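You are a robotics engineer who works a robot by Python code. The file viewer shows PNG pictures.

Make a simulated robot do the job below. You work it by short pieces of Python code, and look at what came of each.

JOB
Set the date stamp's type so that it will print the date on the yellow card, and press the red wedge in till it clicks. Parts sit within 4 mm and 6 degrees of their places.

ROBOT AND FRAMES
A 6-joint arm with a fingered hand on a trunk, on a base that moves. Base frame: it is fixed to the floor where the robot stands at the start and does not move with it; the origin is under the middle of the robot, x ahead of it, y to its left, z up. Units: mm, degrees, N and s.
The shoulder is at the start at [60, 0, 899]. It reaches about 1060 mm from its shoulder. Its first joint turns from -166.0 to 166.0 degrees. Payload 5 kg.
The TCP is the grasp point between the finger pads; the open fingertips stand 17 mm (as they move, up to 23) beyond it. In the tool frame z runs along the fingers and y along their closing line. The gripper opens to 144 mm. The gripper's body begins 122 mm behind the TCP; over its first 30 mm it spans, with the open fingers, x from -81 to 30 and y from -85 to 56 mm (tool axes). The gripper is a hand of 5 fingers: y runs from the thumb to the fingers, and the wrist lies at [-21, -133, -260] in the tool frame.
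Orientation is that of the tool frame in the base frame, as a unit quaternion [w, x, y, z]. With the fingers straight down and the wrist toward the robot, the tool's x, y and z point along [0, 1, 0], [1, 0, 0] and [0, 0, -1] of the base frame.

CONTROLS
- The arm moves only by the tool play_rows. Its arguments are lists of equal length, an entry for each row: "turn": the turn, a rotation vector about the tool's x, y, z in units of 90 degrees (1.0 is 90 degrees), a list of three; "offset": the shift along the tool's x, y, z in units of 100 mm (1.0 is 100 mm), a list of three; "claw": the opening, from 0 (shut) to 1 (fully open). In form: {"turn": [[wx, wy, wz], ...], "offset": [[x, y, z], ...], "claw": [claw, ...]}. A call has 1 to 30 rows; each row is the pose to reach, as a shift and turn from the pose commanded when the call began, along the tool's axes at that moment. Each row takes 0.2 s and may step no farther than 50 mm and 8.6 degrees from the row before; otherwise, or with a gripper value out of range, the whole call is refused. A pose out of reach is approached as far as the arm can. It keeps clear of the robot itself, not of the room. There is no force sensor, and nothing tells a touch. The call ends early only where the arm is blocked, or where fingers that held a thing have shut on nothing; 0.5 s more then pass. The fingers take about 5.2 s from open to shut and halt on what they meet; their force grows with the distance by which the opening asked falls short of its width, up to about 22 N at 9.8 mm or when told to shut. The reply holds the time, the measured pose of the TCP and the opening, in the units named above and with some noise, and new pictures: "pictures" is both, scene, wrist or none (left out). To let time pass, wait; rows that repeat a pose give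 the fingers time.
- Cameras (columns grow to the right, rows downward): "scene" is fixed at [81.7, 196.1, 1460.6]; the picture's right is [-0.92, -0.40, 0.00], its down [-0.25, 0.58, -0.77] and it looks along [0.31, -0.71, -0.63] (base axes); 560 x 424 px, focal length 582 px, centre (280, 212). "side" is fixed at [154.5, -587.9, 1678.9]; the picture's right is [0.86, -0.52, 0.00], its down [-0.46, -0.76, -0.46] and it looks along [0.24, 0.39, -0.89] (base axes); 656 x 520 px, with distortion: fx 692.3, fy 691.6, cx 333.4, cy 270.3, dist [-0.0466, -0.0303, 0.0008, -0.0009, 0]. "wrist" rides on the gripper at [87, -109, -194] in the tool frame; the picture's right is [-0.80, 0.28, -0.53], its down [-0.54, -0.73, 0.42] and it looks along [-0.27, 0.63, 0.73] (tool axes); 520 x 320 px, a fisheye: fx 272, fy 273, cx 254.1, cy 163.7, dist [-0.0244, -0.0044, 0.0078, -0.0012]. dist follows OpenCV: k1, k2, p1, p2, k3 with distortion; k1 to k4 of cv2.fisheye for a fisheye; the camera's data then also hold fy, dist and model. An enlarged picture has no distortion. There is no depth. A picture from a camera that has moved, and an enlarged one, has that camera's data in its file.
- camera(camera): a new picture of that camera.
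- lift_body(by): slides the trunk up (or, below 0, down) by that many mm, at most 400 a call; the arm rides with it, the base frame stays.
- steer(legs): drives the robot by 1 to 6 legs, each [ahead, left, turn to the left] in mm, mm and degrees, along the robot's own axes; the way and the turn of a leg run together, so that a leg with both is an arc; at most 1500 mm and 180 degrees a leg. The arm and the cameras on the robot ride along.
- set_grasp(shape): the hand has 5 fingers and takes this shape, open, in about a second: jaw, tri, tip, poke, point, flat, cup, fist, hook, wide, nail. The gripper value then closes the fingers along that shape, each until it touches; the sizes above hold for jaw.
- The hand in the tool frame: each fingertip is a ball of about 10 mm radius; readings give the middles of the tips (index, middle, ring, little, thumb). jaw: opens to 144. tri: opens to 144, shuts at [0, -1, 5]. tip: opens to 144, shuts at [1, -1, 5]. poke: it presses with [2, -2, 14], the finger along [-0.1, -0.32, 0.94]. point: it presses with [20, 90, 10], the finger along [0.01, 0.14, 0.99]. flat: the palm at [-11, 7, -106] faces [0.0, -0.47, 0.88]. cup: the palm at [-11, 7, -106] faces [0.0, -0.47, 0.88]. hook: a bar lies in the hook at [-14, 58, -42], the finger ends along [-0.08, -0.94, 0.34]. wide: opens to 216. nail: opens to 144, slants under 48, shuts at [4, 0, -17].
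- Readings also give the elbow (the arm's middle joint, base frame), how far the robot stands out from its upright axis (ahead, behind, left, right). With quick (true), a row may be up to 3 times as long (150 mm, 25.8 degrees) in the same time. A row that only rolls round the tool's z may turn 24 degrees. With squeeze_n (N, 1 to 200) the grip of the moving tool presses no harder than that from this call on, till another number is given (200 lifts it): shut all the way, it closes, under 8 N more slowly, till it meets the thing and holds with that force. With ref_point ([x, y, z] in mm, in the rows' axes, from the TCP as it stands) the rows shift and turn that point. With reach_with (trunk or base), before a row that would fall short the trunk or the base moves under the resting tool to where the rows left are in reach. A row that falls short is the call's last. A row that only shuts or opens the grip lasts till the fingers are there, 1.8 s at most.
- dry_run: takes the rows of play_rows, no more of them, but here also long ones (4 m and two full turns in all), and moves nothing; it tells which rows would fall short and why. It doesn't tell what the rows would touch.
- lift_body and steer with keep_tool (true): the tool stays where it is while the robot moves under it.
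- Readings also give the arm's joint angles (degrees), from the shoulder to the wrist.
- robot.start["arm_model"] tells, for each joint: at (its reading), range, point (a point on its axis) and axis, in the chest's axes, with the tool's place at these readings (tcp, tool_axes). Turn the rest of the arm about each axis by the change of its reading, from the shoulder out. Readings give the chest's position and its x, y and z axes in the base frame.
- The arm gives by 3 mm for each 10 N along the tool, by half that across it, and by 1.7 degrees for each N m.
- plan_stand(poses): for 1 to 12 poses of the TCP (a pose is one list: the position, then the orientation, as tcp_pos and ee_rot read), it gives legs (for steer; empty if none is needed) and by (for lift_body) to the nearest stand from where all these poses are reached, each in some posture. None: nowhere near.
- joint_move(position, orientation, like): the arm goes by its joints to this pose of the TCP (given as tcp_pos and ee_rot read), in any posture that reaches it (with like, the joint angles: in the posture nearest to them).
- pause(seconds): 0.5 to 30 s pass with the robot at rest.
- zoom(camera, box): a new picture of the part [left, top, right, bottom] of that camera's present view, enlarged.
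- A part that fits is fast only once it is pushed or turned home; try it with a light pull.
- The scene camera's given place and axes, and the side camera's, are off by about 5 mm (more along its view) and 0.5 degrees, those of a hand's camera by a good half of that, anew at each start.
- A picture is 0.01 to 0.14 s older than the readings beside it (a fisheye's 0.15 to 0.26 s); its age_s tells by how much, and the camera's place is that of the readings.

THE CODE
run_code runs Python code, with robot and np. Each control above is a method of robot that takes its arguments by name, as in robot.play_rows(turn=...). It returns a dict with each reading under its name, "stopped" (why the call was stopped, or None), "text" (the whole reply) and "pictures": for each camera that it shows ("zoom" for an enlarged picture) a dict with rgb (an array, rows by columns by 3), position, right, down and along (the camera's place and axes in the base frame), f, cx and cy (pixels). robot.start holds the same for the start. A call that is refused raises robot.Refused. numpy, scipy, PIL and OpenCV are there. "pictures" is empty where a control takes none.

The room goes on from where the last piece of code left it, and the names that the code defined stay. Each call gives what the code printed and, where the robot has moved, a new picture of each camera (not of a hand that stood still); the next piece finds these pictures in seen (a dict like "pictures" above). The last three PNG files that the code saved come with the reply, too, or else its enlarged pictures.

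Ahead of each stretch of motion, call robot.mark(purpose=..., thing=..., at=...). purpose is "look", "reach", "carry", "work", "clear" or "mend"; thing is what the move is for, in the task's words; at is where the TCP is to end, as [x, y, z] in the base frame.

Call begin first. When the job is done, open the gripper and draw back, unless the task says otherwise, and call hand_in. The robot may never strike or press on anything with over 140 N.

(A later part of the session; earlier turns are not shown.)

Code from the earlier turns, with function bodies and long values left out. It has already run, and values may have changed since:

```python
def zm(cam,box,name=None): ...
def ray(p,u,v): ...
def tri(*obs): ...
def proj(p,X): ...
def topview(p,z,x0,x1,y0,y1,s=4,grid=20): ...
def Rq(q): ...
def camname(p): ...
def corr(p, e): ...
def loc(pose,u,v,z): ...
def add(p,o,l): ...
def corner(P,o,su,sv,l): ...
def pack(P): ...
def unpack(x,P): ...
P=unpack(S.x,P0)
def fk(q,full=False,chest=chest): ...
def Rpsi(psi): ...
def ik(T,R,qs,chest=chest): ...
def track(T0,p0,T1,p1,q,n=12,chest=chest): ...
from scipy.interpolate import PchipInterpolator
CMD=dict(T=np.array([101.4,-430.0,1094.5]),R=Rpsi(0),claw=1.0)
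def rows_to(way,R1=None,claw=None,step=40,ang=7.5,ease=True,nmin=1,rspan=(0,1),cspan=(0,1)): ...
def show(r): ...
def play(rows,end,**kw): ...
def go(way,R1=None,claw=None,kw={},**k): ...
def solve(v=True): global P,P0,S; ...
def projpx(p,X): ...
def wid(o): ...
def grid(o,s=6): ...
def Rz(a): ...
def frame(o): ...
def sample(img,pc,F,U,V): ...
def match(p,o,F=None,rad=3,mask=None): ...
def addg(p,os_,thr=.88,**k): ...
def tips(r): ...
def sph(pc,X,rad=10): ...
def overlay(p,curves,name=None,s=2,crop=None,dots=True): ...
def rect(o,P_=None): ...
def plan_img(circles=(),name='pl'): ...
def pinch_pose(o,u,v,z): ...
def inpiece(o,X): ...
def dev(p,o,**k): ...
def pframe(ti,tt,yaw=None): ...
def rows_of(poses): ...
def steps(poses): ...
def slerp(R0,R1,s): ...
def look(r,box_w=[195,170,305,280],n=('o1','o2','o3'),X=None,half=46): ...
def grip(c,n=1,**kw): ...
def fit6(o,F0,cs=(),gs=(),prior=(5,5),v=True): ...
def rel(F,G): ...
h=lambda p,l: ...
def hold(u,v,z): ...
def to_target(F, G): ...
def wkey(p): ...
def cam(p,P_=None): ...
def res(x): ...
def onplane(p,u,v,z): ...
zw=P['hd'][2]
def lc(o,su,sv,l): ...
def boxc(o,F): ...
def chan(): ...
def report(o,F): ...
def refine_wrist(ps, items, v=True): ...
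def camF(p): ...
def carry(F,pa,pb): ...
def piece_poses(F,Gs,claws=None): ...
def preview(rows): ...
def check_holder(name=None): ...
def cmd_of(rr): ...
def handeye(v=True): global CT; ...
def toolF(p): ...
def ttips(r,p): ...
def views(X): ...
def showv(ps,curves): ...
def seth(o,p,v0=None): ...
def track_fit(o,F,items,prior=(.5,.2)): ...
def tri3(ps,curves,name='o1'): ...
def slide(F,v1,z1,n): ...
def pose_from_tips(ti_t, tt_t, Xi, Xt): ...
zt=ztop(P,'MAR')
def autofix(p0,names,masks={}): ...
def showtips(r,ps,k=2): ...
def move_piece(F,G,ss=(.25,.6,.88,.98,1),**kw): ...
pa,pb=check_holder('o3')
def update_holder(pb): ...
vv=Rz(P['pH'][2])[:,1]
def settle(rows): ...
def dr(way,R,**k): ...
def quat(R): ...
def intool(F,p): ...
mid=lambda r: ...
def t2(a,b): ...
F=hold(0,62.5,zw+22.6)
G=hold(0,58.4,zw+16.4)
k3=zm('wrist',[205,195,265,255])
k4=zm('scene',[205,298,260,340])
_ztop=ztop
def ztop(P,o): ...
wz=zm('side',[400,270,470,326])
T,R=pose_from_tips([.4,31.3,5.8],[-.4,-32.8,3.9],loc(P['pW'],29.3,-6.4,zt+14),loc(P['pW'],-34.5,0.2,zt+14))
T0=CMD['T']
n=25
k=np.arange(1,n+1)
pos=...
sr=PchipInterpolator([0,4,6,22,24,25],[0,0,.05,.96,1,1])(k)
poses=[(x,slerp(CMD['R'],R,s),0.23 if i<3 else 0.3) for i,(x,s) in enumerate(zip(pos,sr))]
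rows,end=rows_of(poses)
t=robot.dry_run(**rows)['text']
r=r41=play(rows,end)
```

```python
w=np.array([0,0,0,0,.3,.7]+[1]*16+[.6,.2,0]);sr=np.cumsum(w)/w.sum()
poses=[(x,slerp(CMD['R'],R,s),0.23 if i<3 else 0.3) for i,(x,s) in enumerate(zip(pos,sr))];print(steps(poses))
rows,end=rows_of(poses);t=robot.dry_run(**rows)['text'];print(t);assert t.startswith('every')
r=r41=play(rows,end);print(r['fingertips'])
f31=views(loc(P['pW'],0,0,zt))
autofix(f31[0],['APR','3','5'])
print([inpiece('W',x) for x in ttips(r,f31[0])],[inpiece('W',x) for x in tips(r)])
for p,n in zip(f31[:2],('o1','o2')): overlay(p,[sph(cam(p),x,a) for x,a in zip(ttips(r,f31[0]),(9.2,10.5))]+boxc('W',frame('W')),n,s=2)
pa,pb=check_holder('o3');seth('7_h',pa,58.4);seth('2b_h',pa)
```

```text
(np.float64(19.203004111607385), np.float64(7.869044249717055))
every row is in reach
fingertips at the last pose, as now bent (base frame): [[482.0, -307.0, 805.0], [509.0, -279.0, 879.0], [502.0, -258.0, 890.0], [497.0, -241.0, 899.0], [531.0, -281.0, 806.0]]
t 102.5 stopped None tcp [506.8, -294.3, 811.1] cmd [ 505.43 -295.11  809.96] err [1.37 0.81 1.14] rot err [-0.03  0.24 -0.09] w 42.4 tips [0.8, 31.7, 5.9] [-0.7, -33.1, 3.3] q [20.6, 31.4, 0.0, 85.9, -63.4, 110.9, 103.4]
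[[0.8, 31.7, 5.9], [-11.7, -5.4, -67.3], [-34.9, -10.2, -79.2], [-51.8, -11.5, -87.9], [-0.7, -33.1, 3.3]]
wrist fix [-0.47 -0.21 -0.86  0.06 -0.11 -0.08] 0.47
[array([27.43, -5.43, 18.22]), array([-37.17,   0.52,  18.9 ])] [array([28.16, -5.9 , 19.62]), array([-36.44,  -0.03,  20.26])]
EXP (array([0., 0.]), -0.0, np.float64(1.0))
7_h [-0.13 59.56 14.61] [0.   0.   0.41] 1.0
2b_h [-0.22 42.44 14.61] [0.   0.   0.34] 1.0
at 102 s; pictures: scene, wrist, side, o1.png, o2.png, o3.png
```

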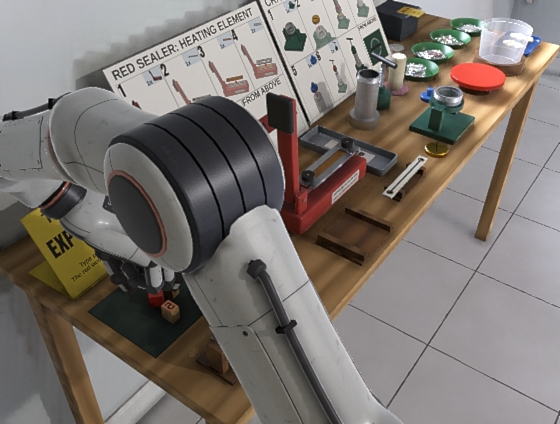

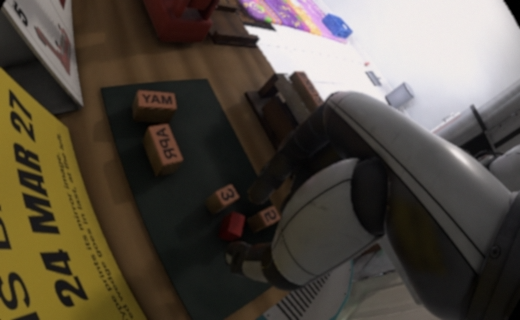

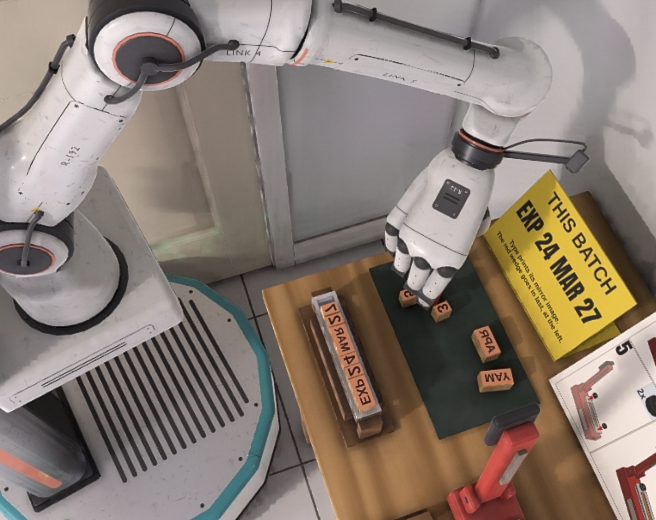

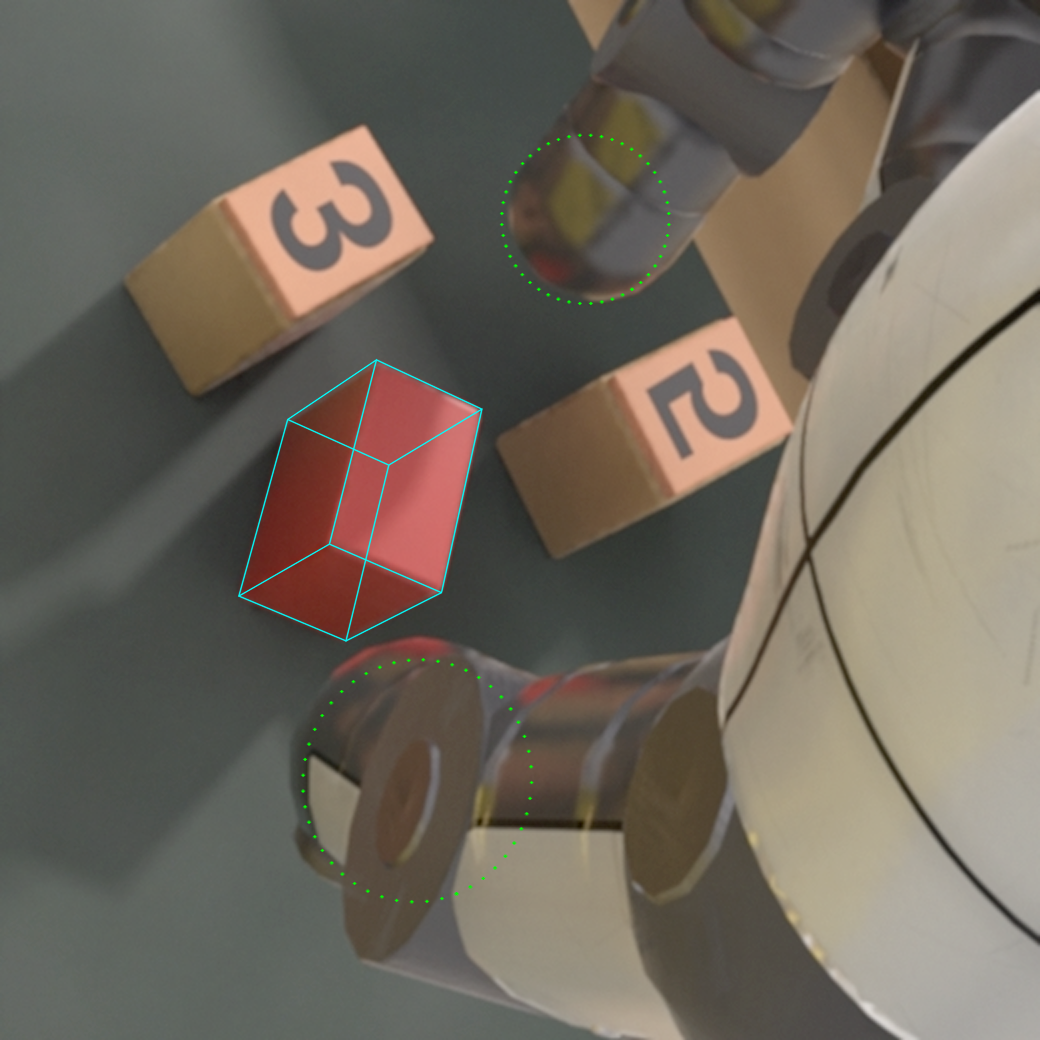

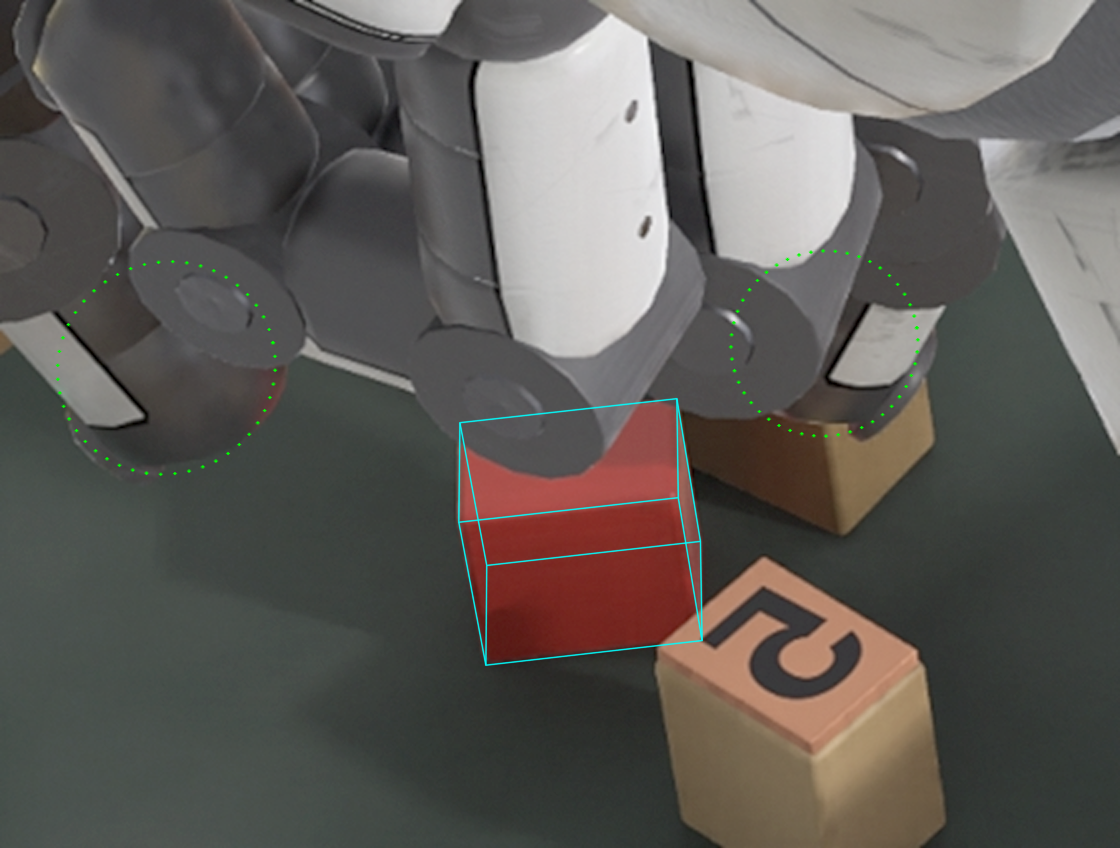

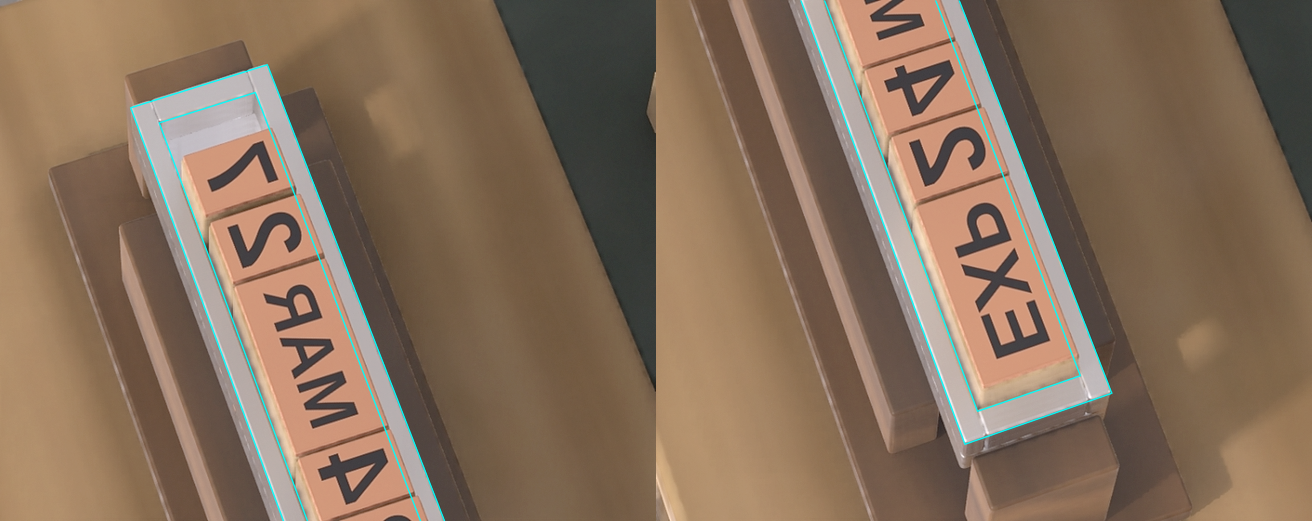

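```python
d=np.array([1.7,-.4,-23.0])
r=r42=go([CMD['T']+frame('W')[1]@(d*[1,1,.25]),CMD['T']+frame('W')[1]@d],step=5.5);print([inpiece('W',x) for x in tips(r)])
f32=views(loc(P['pW'],0,0,zt));autofix(f32[0],['APR','3','5'])
print([inpiece('W',x) for x in ttips(r,f32[0])],dev(f32[1],'5'),dev(f32[2],'3'))
for p,n in zip(f32,('o1','o2','o3')): overlay(p,[sph(cam(p),x,a) for x,a in zip(ttips(r,f32[0]),(9.2,10.5))]+boxc('W',frame('W')),n,s=2 if n=='o1' else 1)
```

```text
t 104.0 stopped None tcp [504.8, -295.1, 785.9] cmd [ 503.78 -295.7   786.96] err [ 1.02  0.6  -1.06] rot err [-0.03  0.24 -0.09] w 42.4 tips [0.8, 31.7, 5.9] [-0.7, -33.1, 3.3] q [20.7, 32.7, 0.0, 87.5, -61.6, 107.2, 106.5]
[array([30.27, -6.32, -5.58]), array([-34.33,  -0.45,  -4.94])]
skip 5 0.27
wrist fix [-0.06  0.15 -1.59  0.01 -0.04 -0.1 ] 0.66
[array([30.08, -6.8 , -5.19]), array([-34.51,  -0.83,  -4.5 ])] (array([ 0.06, -0.05]), 0.13, np.float64(0.9)) (array([-0.01,  0.04]), 0.02, np.float64(0.96))
at 104 s; pictures: scene, wrist, side, o1.png, o2.png, o3.png
```

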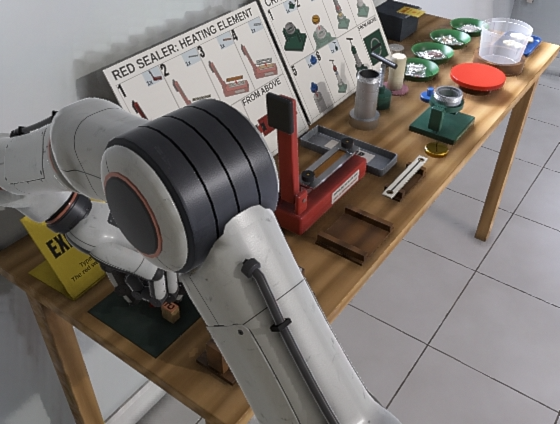

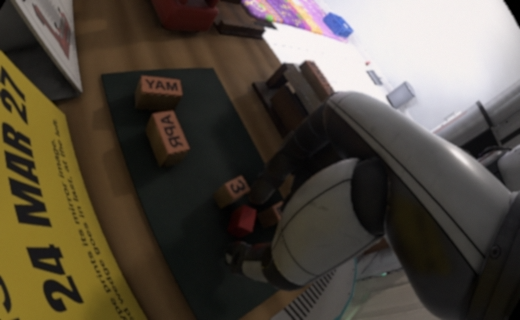

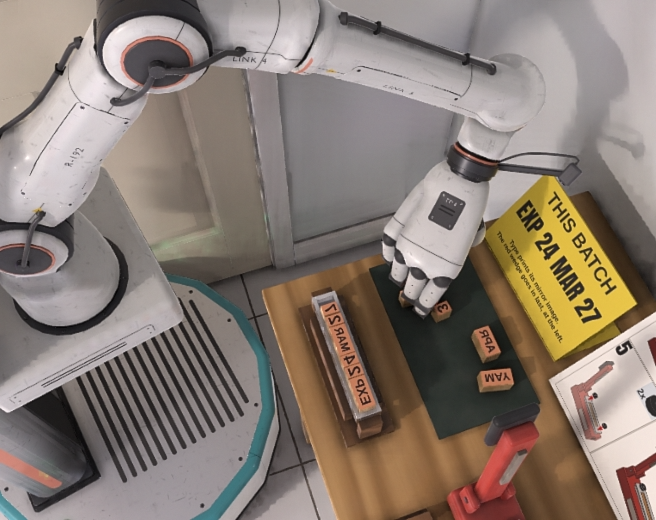

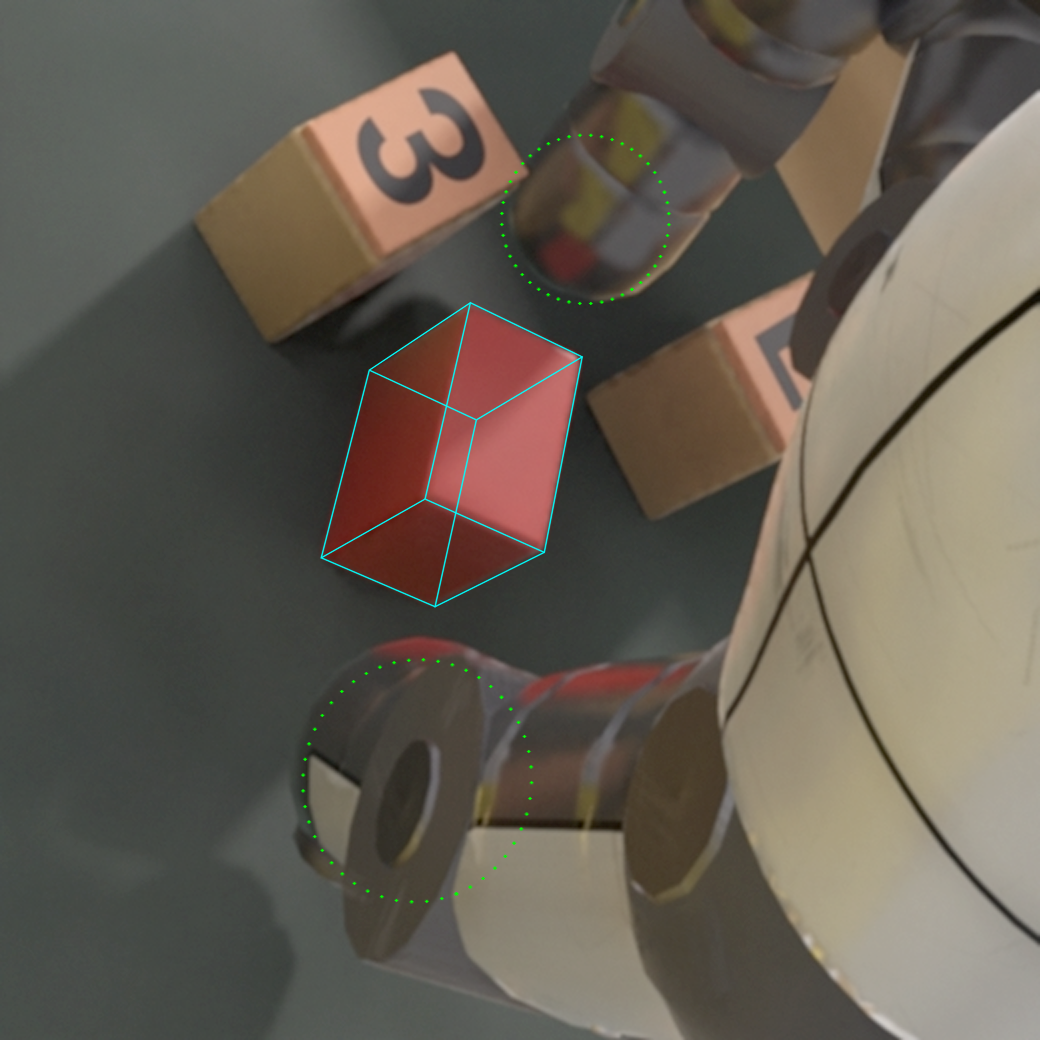

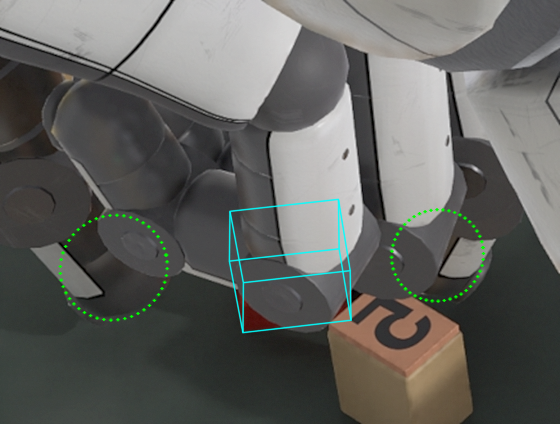

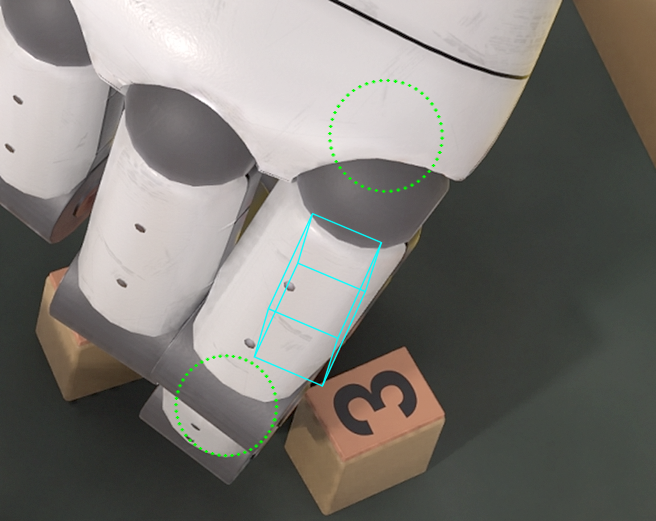

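```python
T1=CMD['T']+frame('W')[1]@[-.3,.9,0]
r=r43=play(*rows_of([(T1,CMD['R'],0.26),(T1,CMD['R'],0.118),(T1,CMD['R'],0.118)]),squeeze_n=4);print(r['fingertips'])
f33=views(loc(P['pW'],0,0,zt));autofix(f33[0],['APR','3'])
print([inpiece('W',x) for x in ttips(r,f33[0])],dev(f33[1],'5'),dev(f33[2],'3'))
for p,n in zip(f33,('o1','o2','o3')): overlay(p,[],n,s=2 if n=='o1' else 1)
```

```text
t 106.0 stopped None tcp [506.4, -295.5, 786.6] cmd [ 504.53 -296.29  786.96] err [ 1.87  0.79 -0.36] rot err [-0.03  0.24 -0.09] w 17.7 tips [1.1, 17.7, 6.6] [0.2, -21.8, 3.9] q [20.7, 32.8, 0.0, 87.3, -61.7, 107.3, 106.3]
[[1.1, 17.7, 6.6], [-11.6, -4.9, -75.9], [-35.9, -9.5, -85.9], [-52.2, -9.2, -94.9], [0.2, -21.8, 3.9]]
wrist fix [ 0.09  0.58 -1.39 -0.06 -0.02 -0.03] 0.59
[array([15.52, -4.15, -6.2 ]), array([-23.89,  -0.49,  -4.61])] (array([ 0.06, -0.05]), 0.13, np.float64(1.0)) (array([ 0.01, -0.  ]), -0.05, np.float64(0.95))
at 106 s; pictures: scene, wrist, side, o1.png, o2.png, o3.png
```

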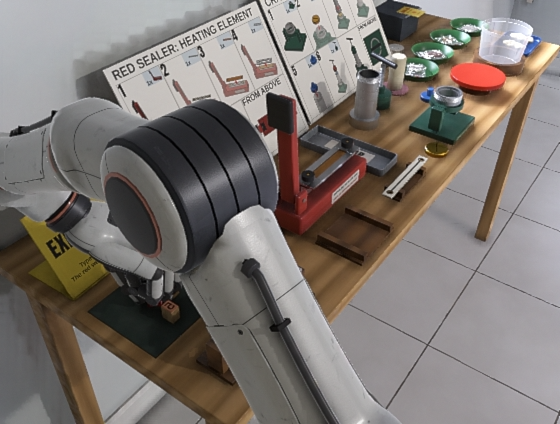

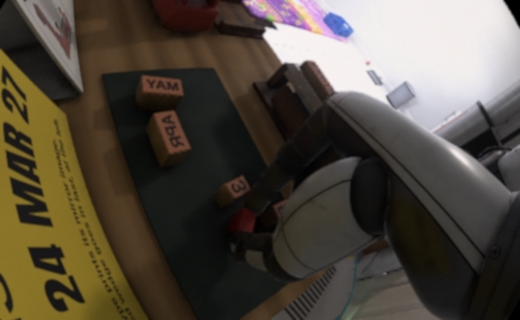

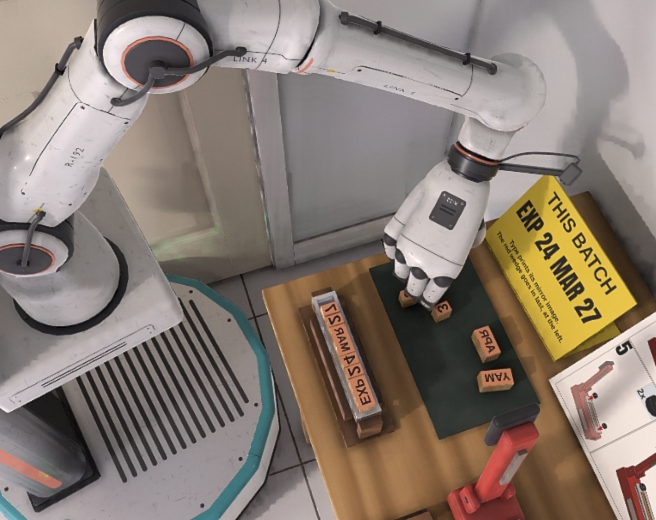

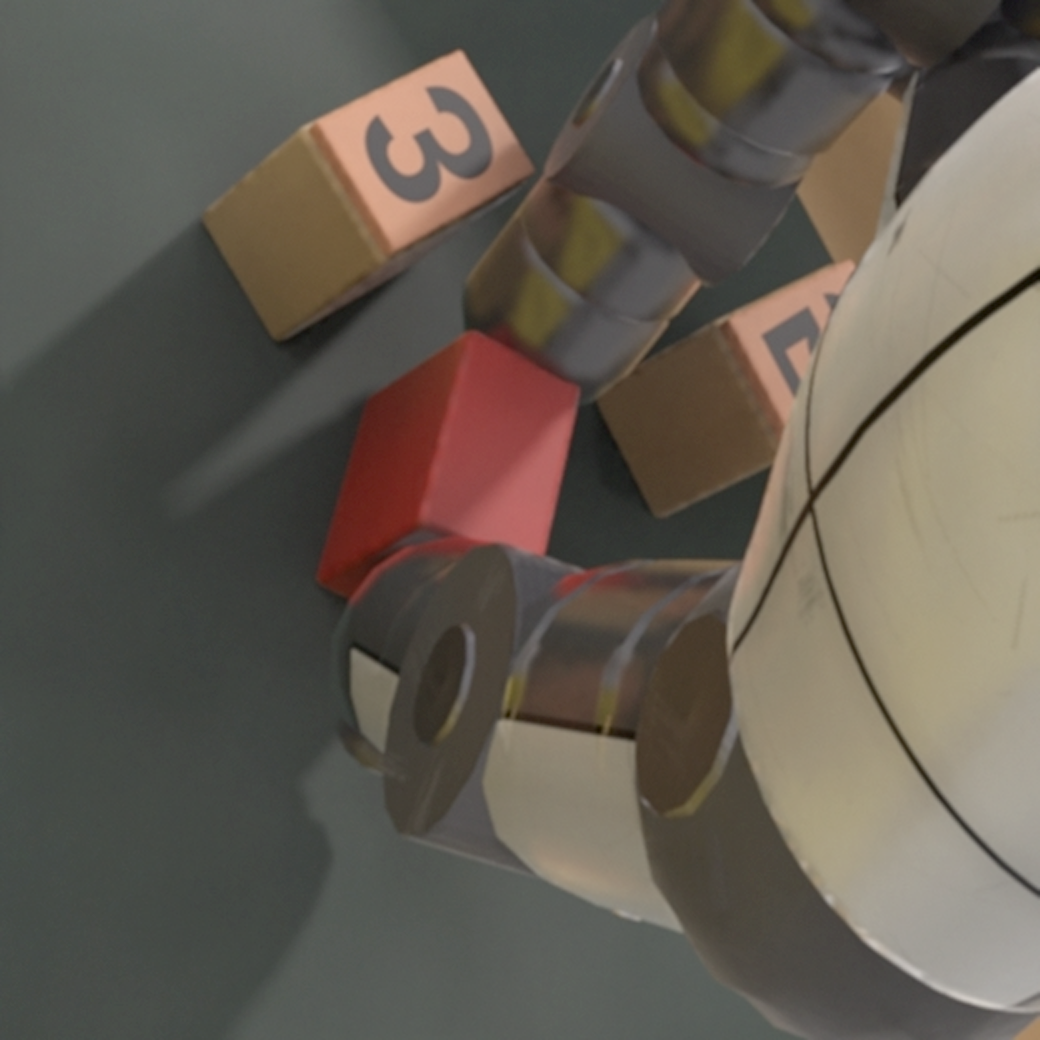

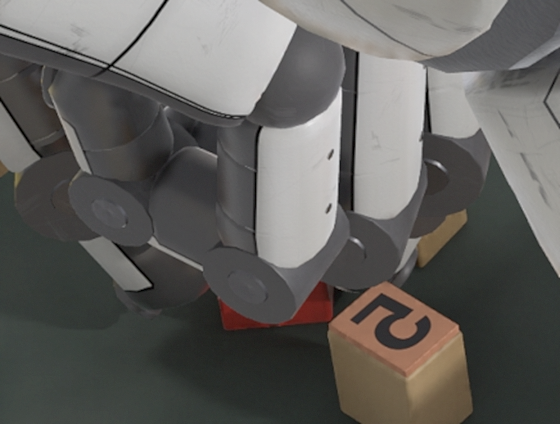

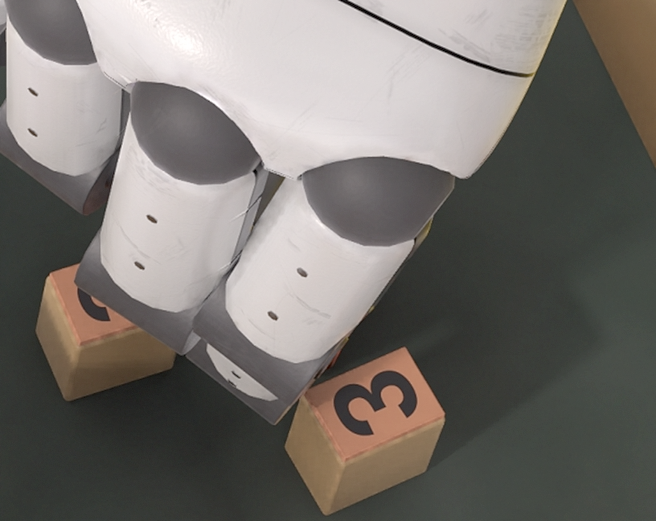

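```python
cs=h(f33[0],[(1,1,1,473,328),(1,-1,1,583,387),(-1,1,1,423,527),(-1,1,0,314,582),(1,1,0,365,398)])+[(f33[1],-1,-1,0,222,331),(f33[1],1,-1,0,333,320)]
F=F33=fit6('W',frame('W'),cs,prior=(20,20));print(rel(F,frame('W')),[rel((x,np.eye(3)),F)[0] for x in ttips(r43,f33[0])])
F=(F[0],F[1]@Rz(180))
G=hold(0,80,zw+21.35+6)
T,R=to_target(F,G);T0=CMD['T']
rows,end=dr([T0+[0,0,32],T0*.5+T*.5+[0,5,52],T+[9,3,20],T],R,step=20,rspan=(.14,.88))
rows=settle(rows);assert robot.dry_run(**rows)['text'].startswith('every')
robot.mark(purpose='carry',thing='red wedge',at=(T-5*vv-[0,0,13]).tolist())
r=r44=play(rows,end);print(r['fingertips'])
f34=views(G[0]-[0,0,12]);autofix(f34[0],['EXP','4_h','2a_h','MAR_h','2b_h','7_h']);showv(f34,chan())
```

```text
fit rms 0.41 sd [0.38 0.32 0.34 1.67 1.04 0.99]
(array([-3.67,  0.21,  0.27]), array([ 1.47,  0.44, -0.89])) [array([19.3 , -4.22, -6.21]), array([-20.16,  -1.14,  -5.01])]
18 every row is in reach
t 110.1 stopped None tcp [352.5, -240.7, 854.8] cmd [ 351.59 -241.47  855.15] err [ 0.91  0.77 -0.35] rot err [ 0.09 -0.07 -0.25] w 20.3 tips [0.8, 17.0, 5.2] [0.8, -22.4, 3.7] q [31.8, 15.1, 0.0, 103.1, -51.9, 124.8, 122.5]
[[0.8, 17.0, 5.2], [-12.3, -5.0, -77.0], [-36.2, -9.0, -88.1], [-52.3, -10.0, -96.0], [0.8, -22.4, 3.7]]
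wrist fix [ 0.16 -0.06 -1.09  0.04  0.01 -0.14] 0.39
at 110 s; pictures: scene, wrist, side, o1.png, o2.png, o3.png
```

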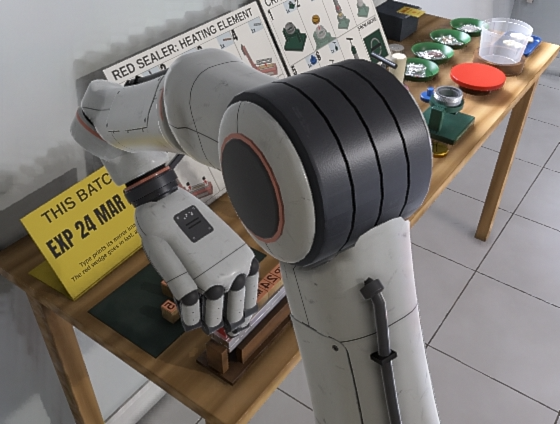

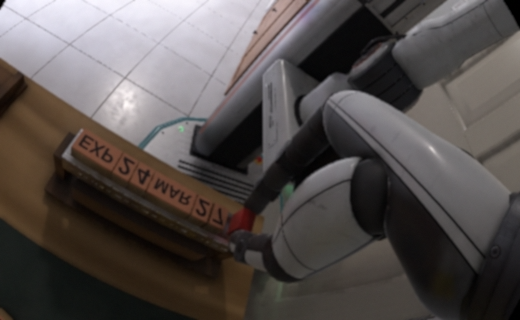

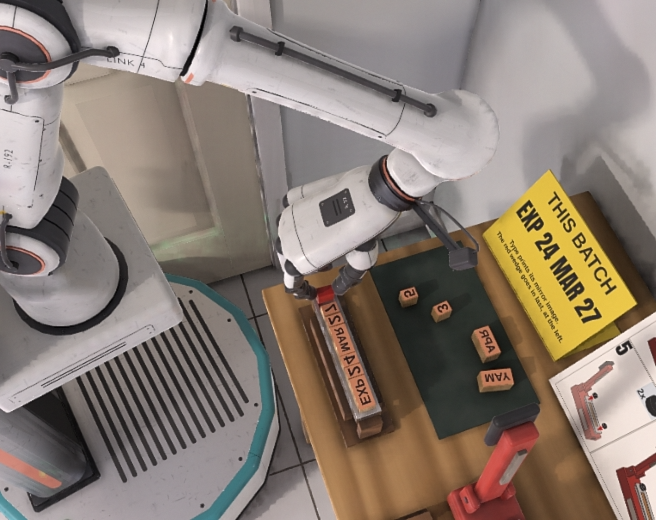

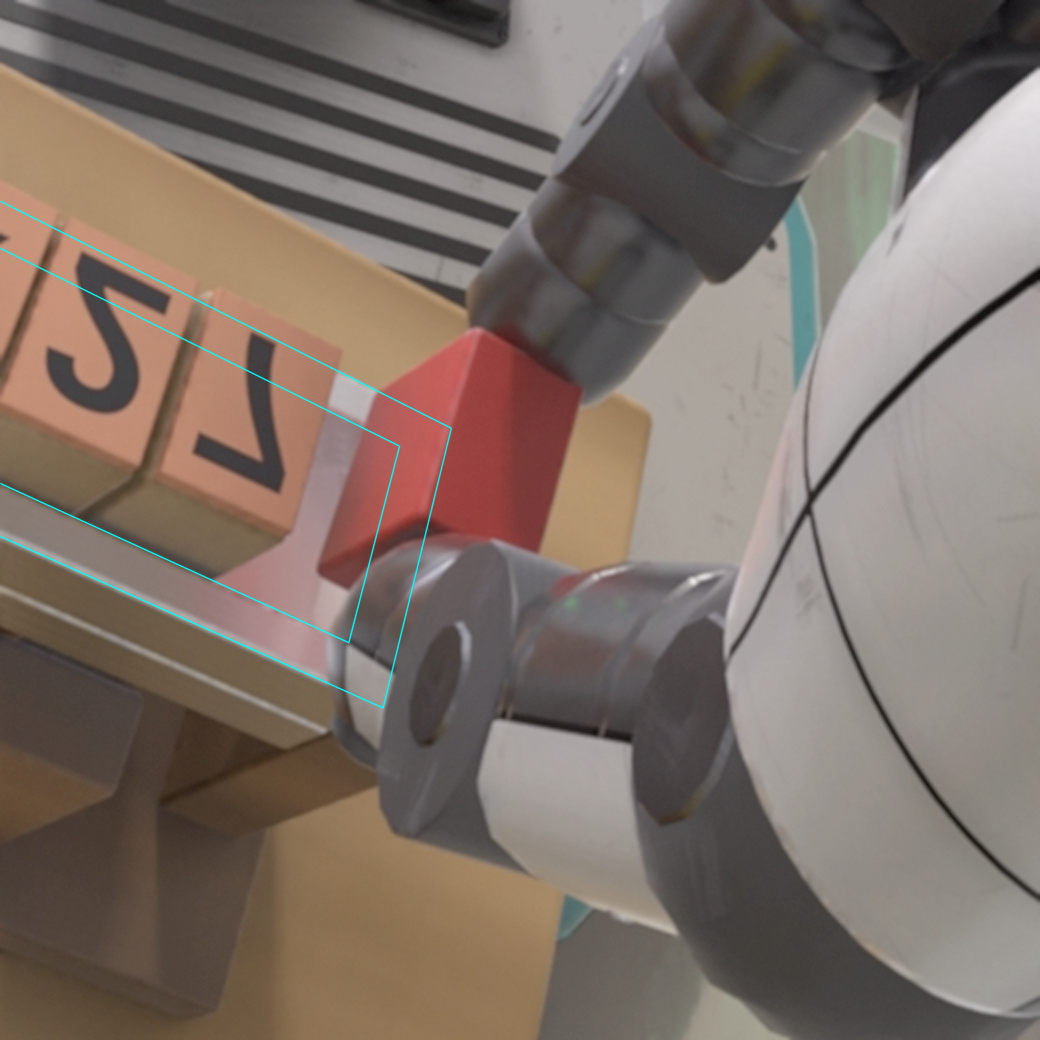

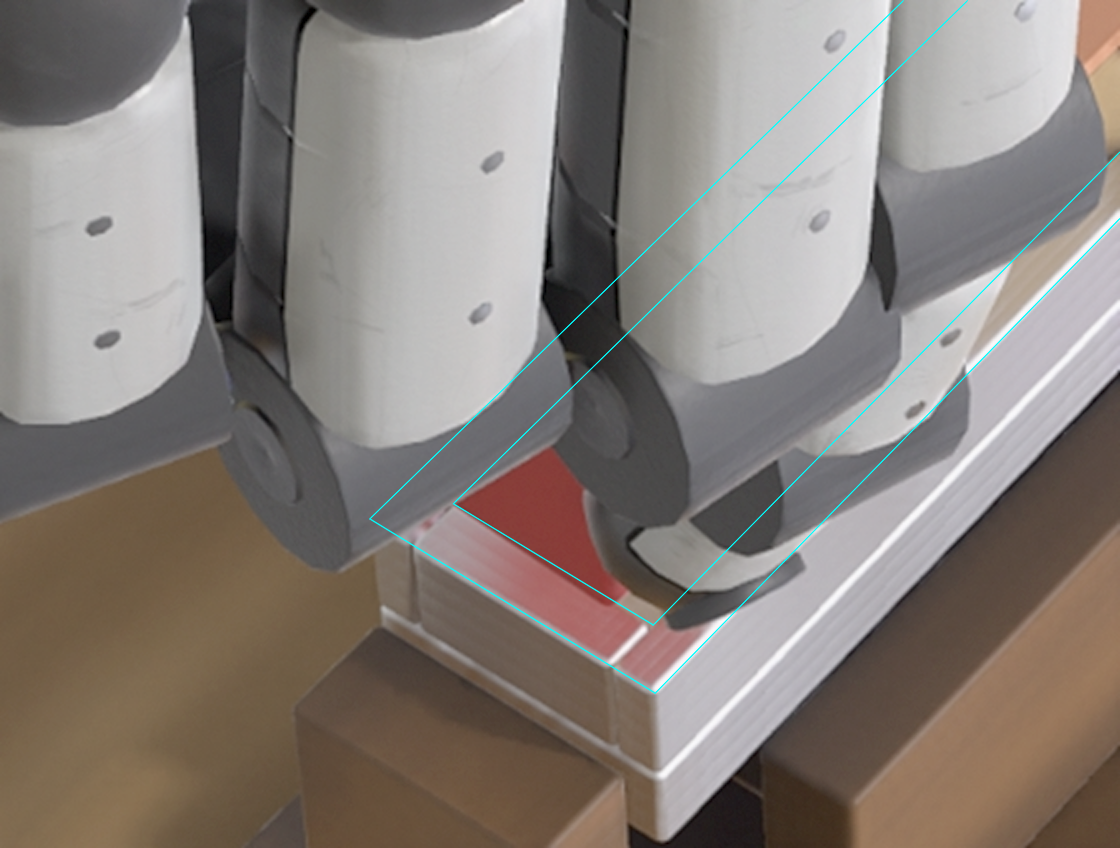

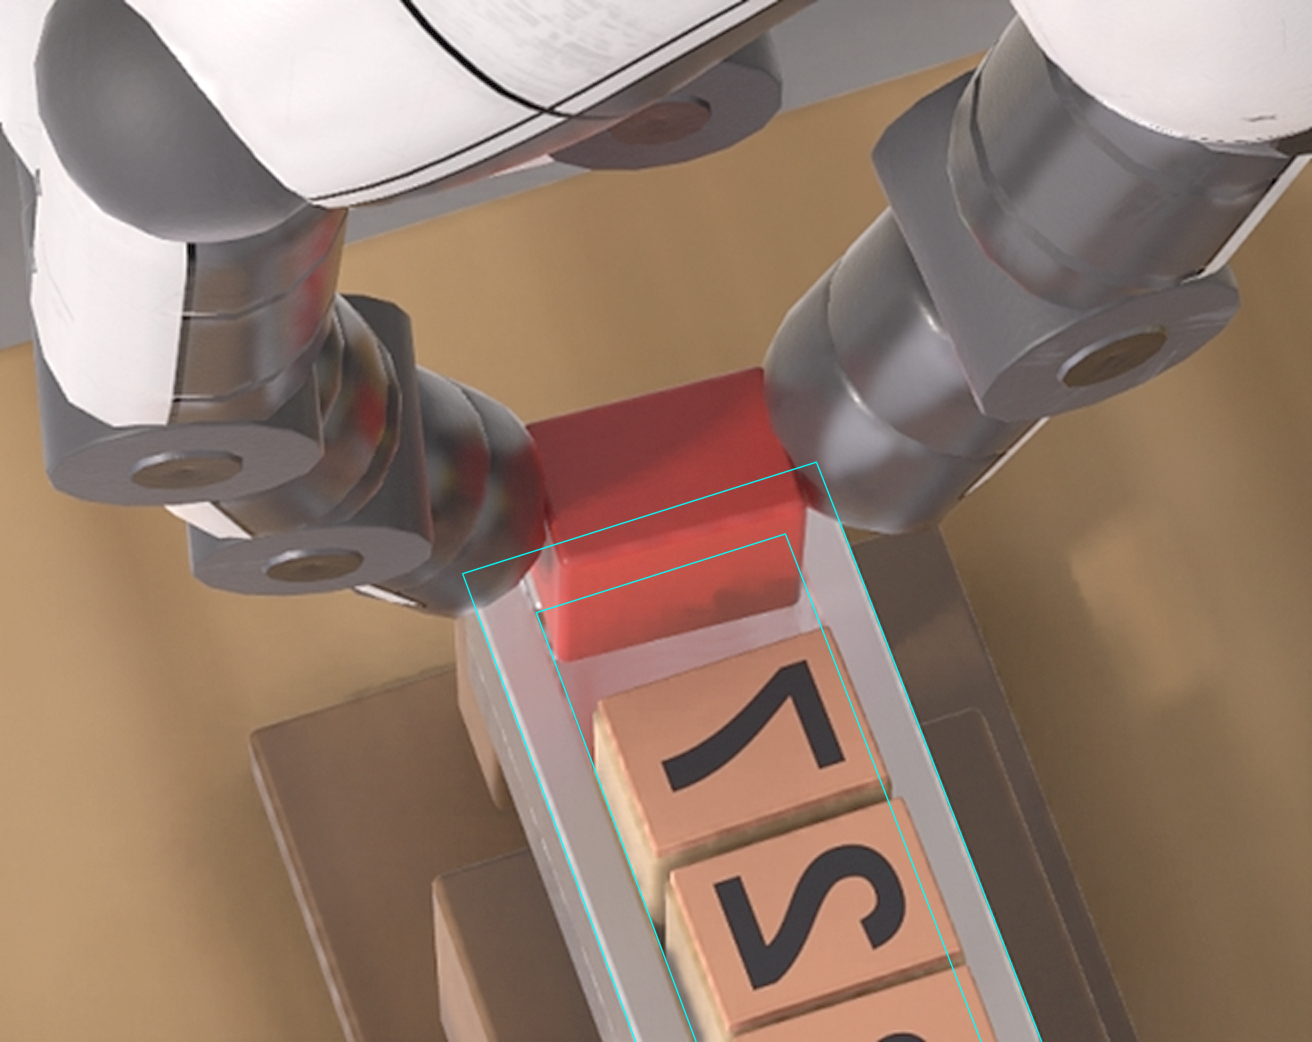

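```python
cs=h(f34[0],[(-1,-1,1,478,324),(-1,1,1,585,388),(1,-1,1,425,521),(1,-1,0,315,572),(-1,-1,0,375,393)])+h(f34[1],[(-1,1,0,611,607)])+h(f34[2],[(1,1,1,759,365),(1,-1,1,808,498),(-1,-1,1,563,561),(-1,-1,0,560,664),(1,-1,0,797,603)])
F=F34=fit6('W',G,cs,prior=(20,20));report('W',F);print([rel((x,np.eye(3)),F)[0] for x in ttips(r44,f34[0])])
tri3(f34,boxc('W',F)+chan(),'o2')
G=hold(0,74.6,zw+21.35+2)
r=r45=move_piece(F,G);print(r['fingertips'])
f35=views(G[0]-[0,0,12]);autofix(f35[0],['EXP','4_h','2a_h','MAR_h','2b_h'])
F=carry(F34,f34[0],f35[0]);report('W',F);print(dev(f35[2],'7_h'))
tri3(f35,boxc('W',F)+chan())
```

```text
fit rms 0.84 sd [0.15 0.17 0.26 0.65 0.56 0.51]
top [-0.53 80.11 28.61] [ 1.07  1.54 -2.78]
bottom corners [[10.13, 86.89, 7.1], [9.46, 73.11, 6.86], [-12.31, 74.16, 7.45], [-11.63, 87.94, 7.7]]
[array([-18.35,   3.83,  -5.06]), array([21.02,  1.94, -4.  ])]
t 111.2 stopped None tcp [351.8, -246.7, 850.8] cmd [ 350.85 -247.1   849.77] err [0.95 0.4  1.03] rot err [-0.03  0.04  0.41] w 20.3 tips [0.8, 17.0, 5.2] [0.8, -22.4, 3.7] q [31.5, 14.1, 0.0, 104.6, -51.2, 120.9, 123.8]
[[0.8, 17.0, 5.2], [-12.3, -5.0, -77.0], [-36.2, -9.0, -88.1], [-52.3, -10.0, -96.0], [0.8, -22.4, 3.7]]
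wrist fix [ 0.07  0.41 -0.4  -0.    0.01 -0.14] 0.35
top [ 0.32 74.32 22.95] [ 0.02  0.03 -0.59]
bottom corners [[11.28, 81.12, 1.6], [11.14, 67.32, 1.59], [-10.66, 67.54, 1.6], [-10.52, 81.34, 1.61]]
(array([ 0.11, -0.18]), -0.64, np.float64(0.98))
at 111 s; pictures: scene, wrist, side, o2.png, o1.png
```

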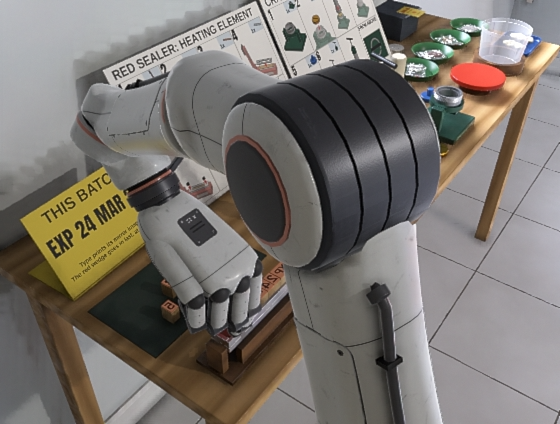

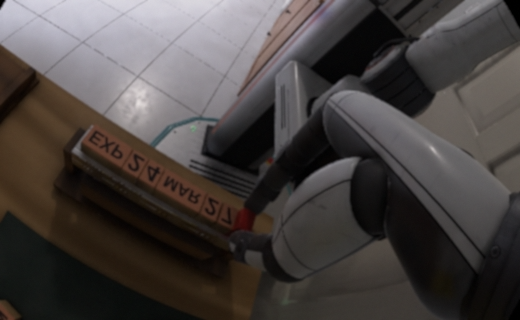

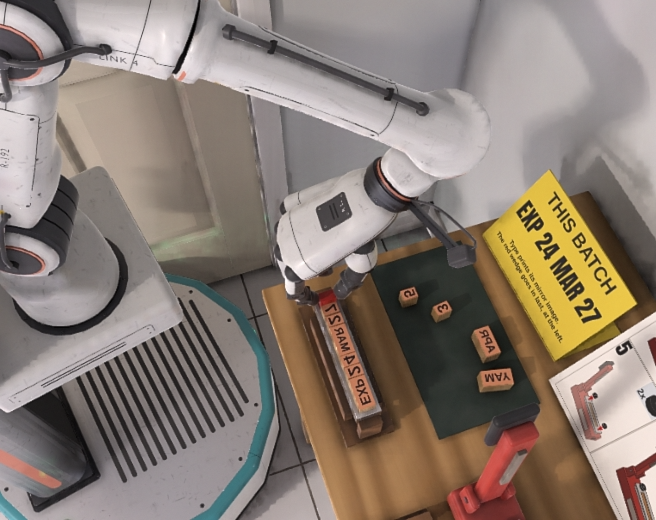

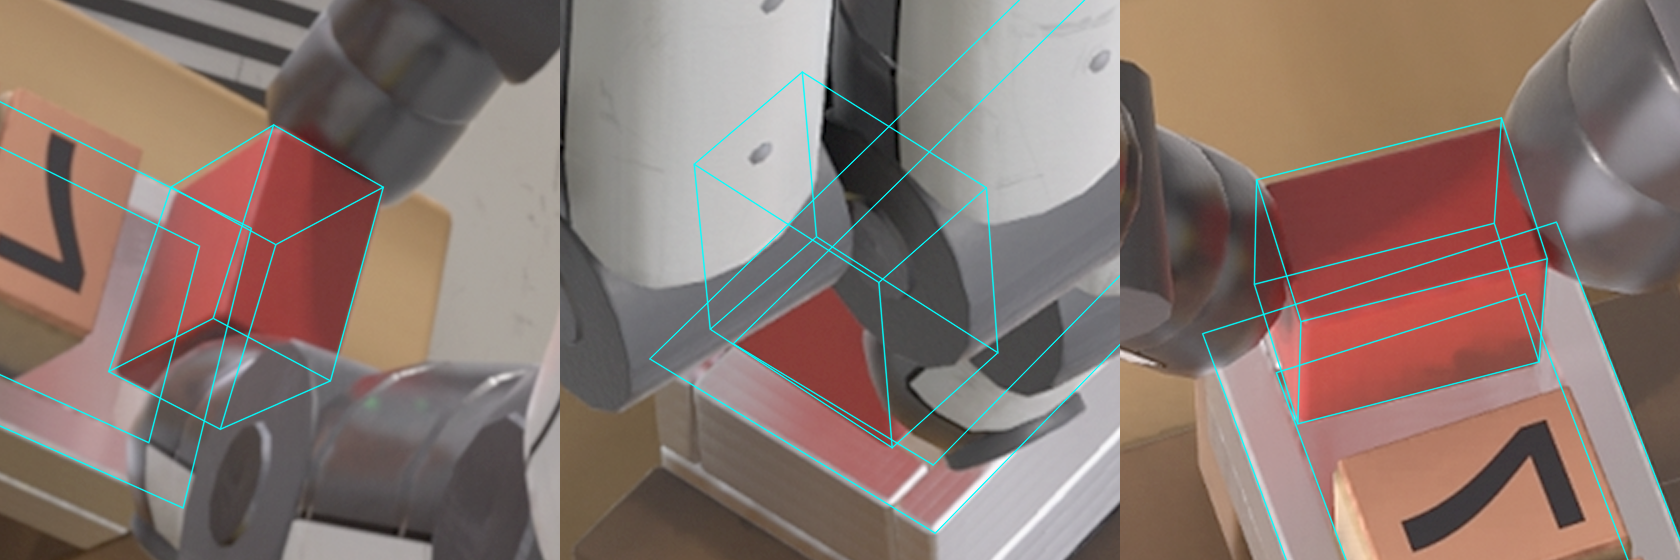

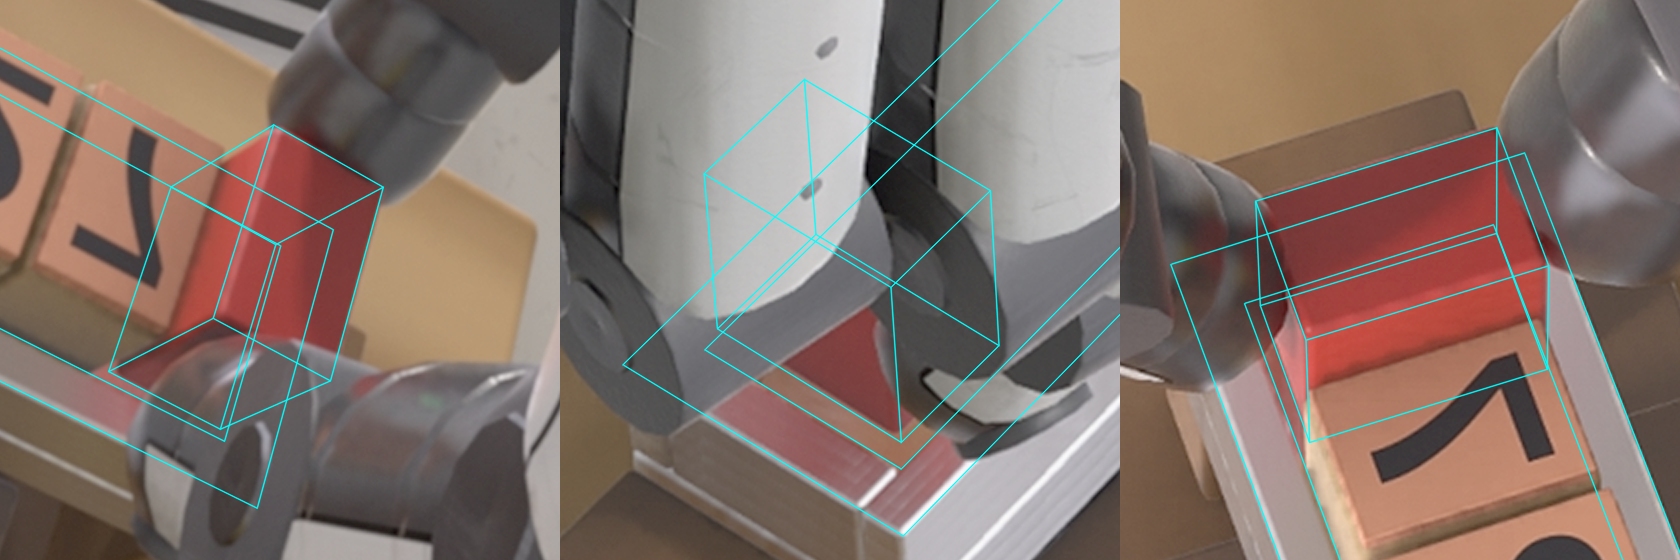

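```python
F35=F
r=r46=play(*rows_of(piece_poses(F,[hold(0,74.8,zw+z) for z in(22.7,21.8,20.3,18.5,17.0,16.2,16.0)])));print(r['fingertips'])
G=hold(0,74.8,zw+16)
f36=views(G[0]-[0,0,8]);autofix(f36[0],['EXP','4_h','2a_h','MAR_h','2b_h'])
F=carry(F34,f34[0],f36[0]);report('W',F);print(dev(f36[2],'7_h'))
tri3(f36,boxc('W',F)+chan());tri3(f36,[],'o2')
```

```text
t 112.7 stopped None tcp [351.1, -245.7, 843.1] cmd [ 350.6  -246.59  842.82] err [0.5  0.89 0.28] rot err [-0.06  0.02  0.1 ] w 20.0 tips [0.8, 17.0, 5.2] [0.3, -22.3, 3.1] q [31.3, 14.3, 0.0, 105.4, -50.7, 119.4, 124.3]
[[0.8, 17.0, 5.2], [-12.3, -5.0, -77.0], [-36.7, -7.4, -88.9], [-52.3, -10.0, -96.0], [0.3, -22.3, 3.1]]
wrist fix [-0.06  0.34 -1.34  0.02 -0.09 -0.11] 0.5
top [-0.65 74.91 16.14] [-0.14  0.08  0.25]
bottom corners [[10.19, 81.81, -5.24], [10.25, 68.01, -5.21], [-11.55, 67.92, -5.18], [-11.61, 81.72, -5.21]]
(array([ 0.1 , -0.19]), -0.68, np.float64(0.99))
at 113 s; pictures: scene, wrist, side, o1.png, o2.png
```

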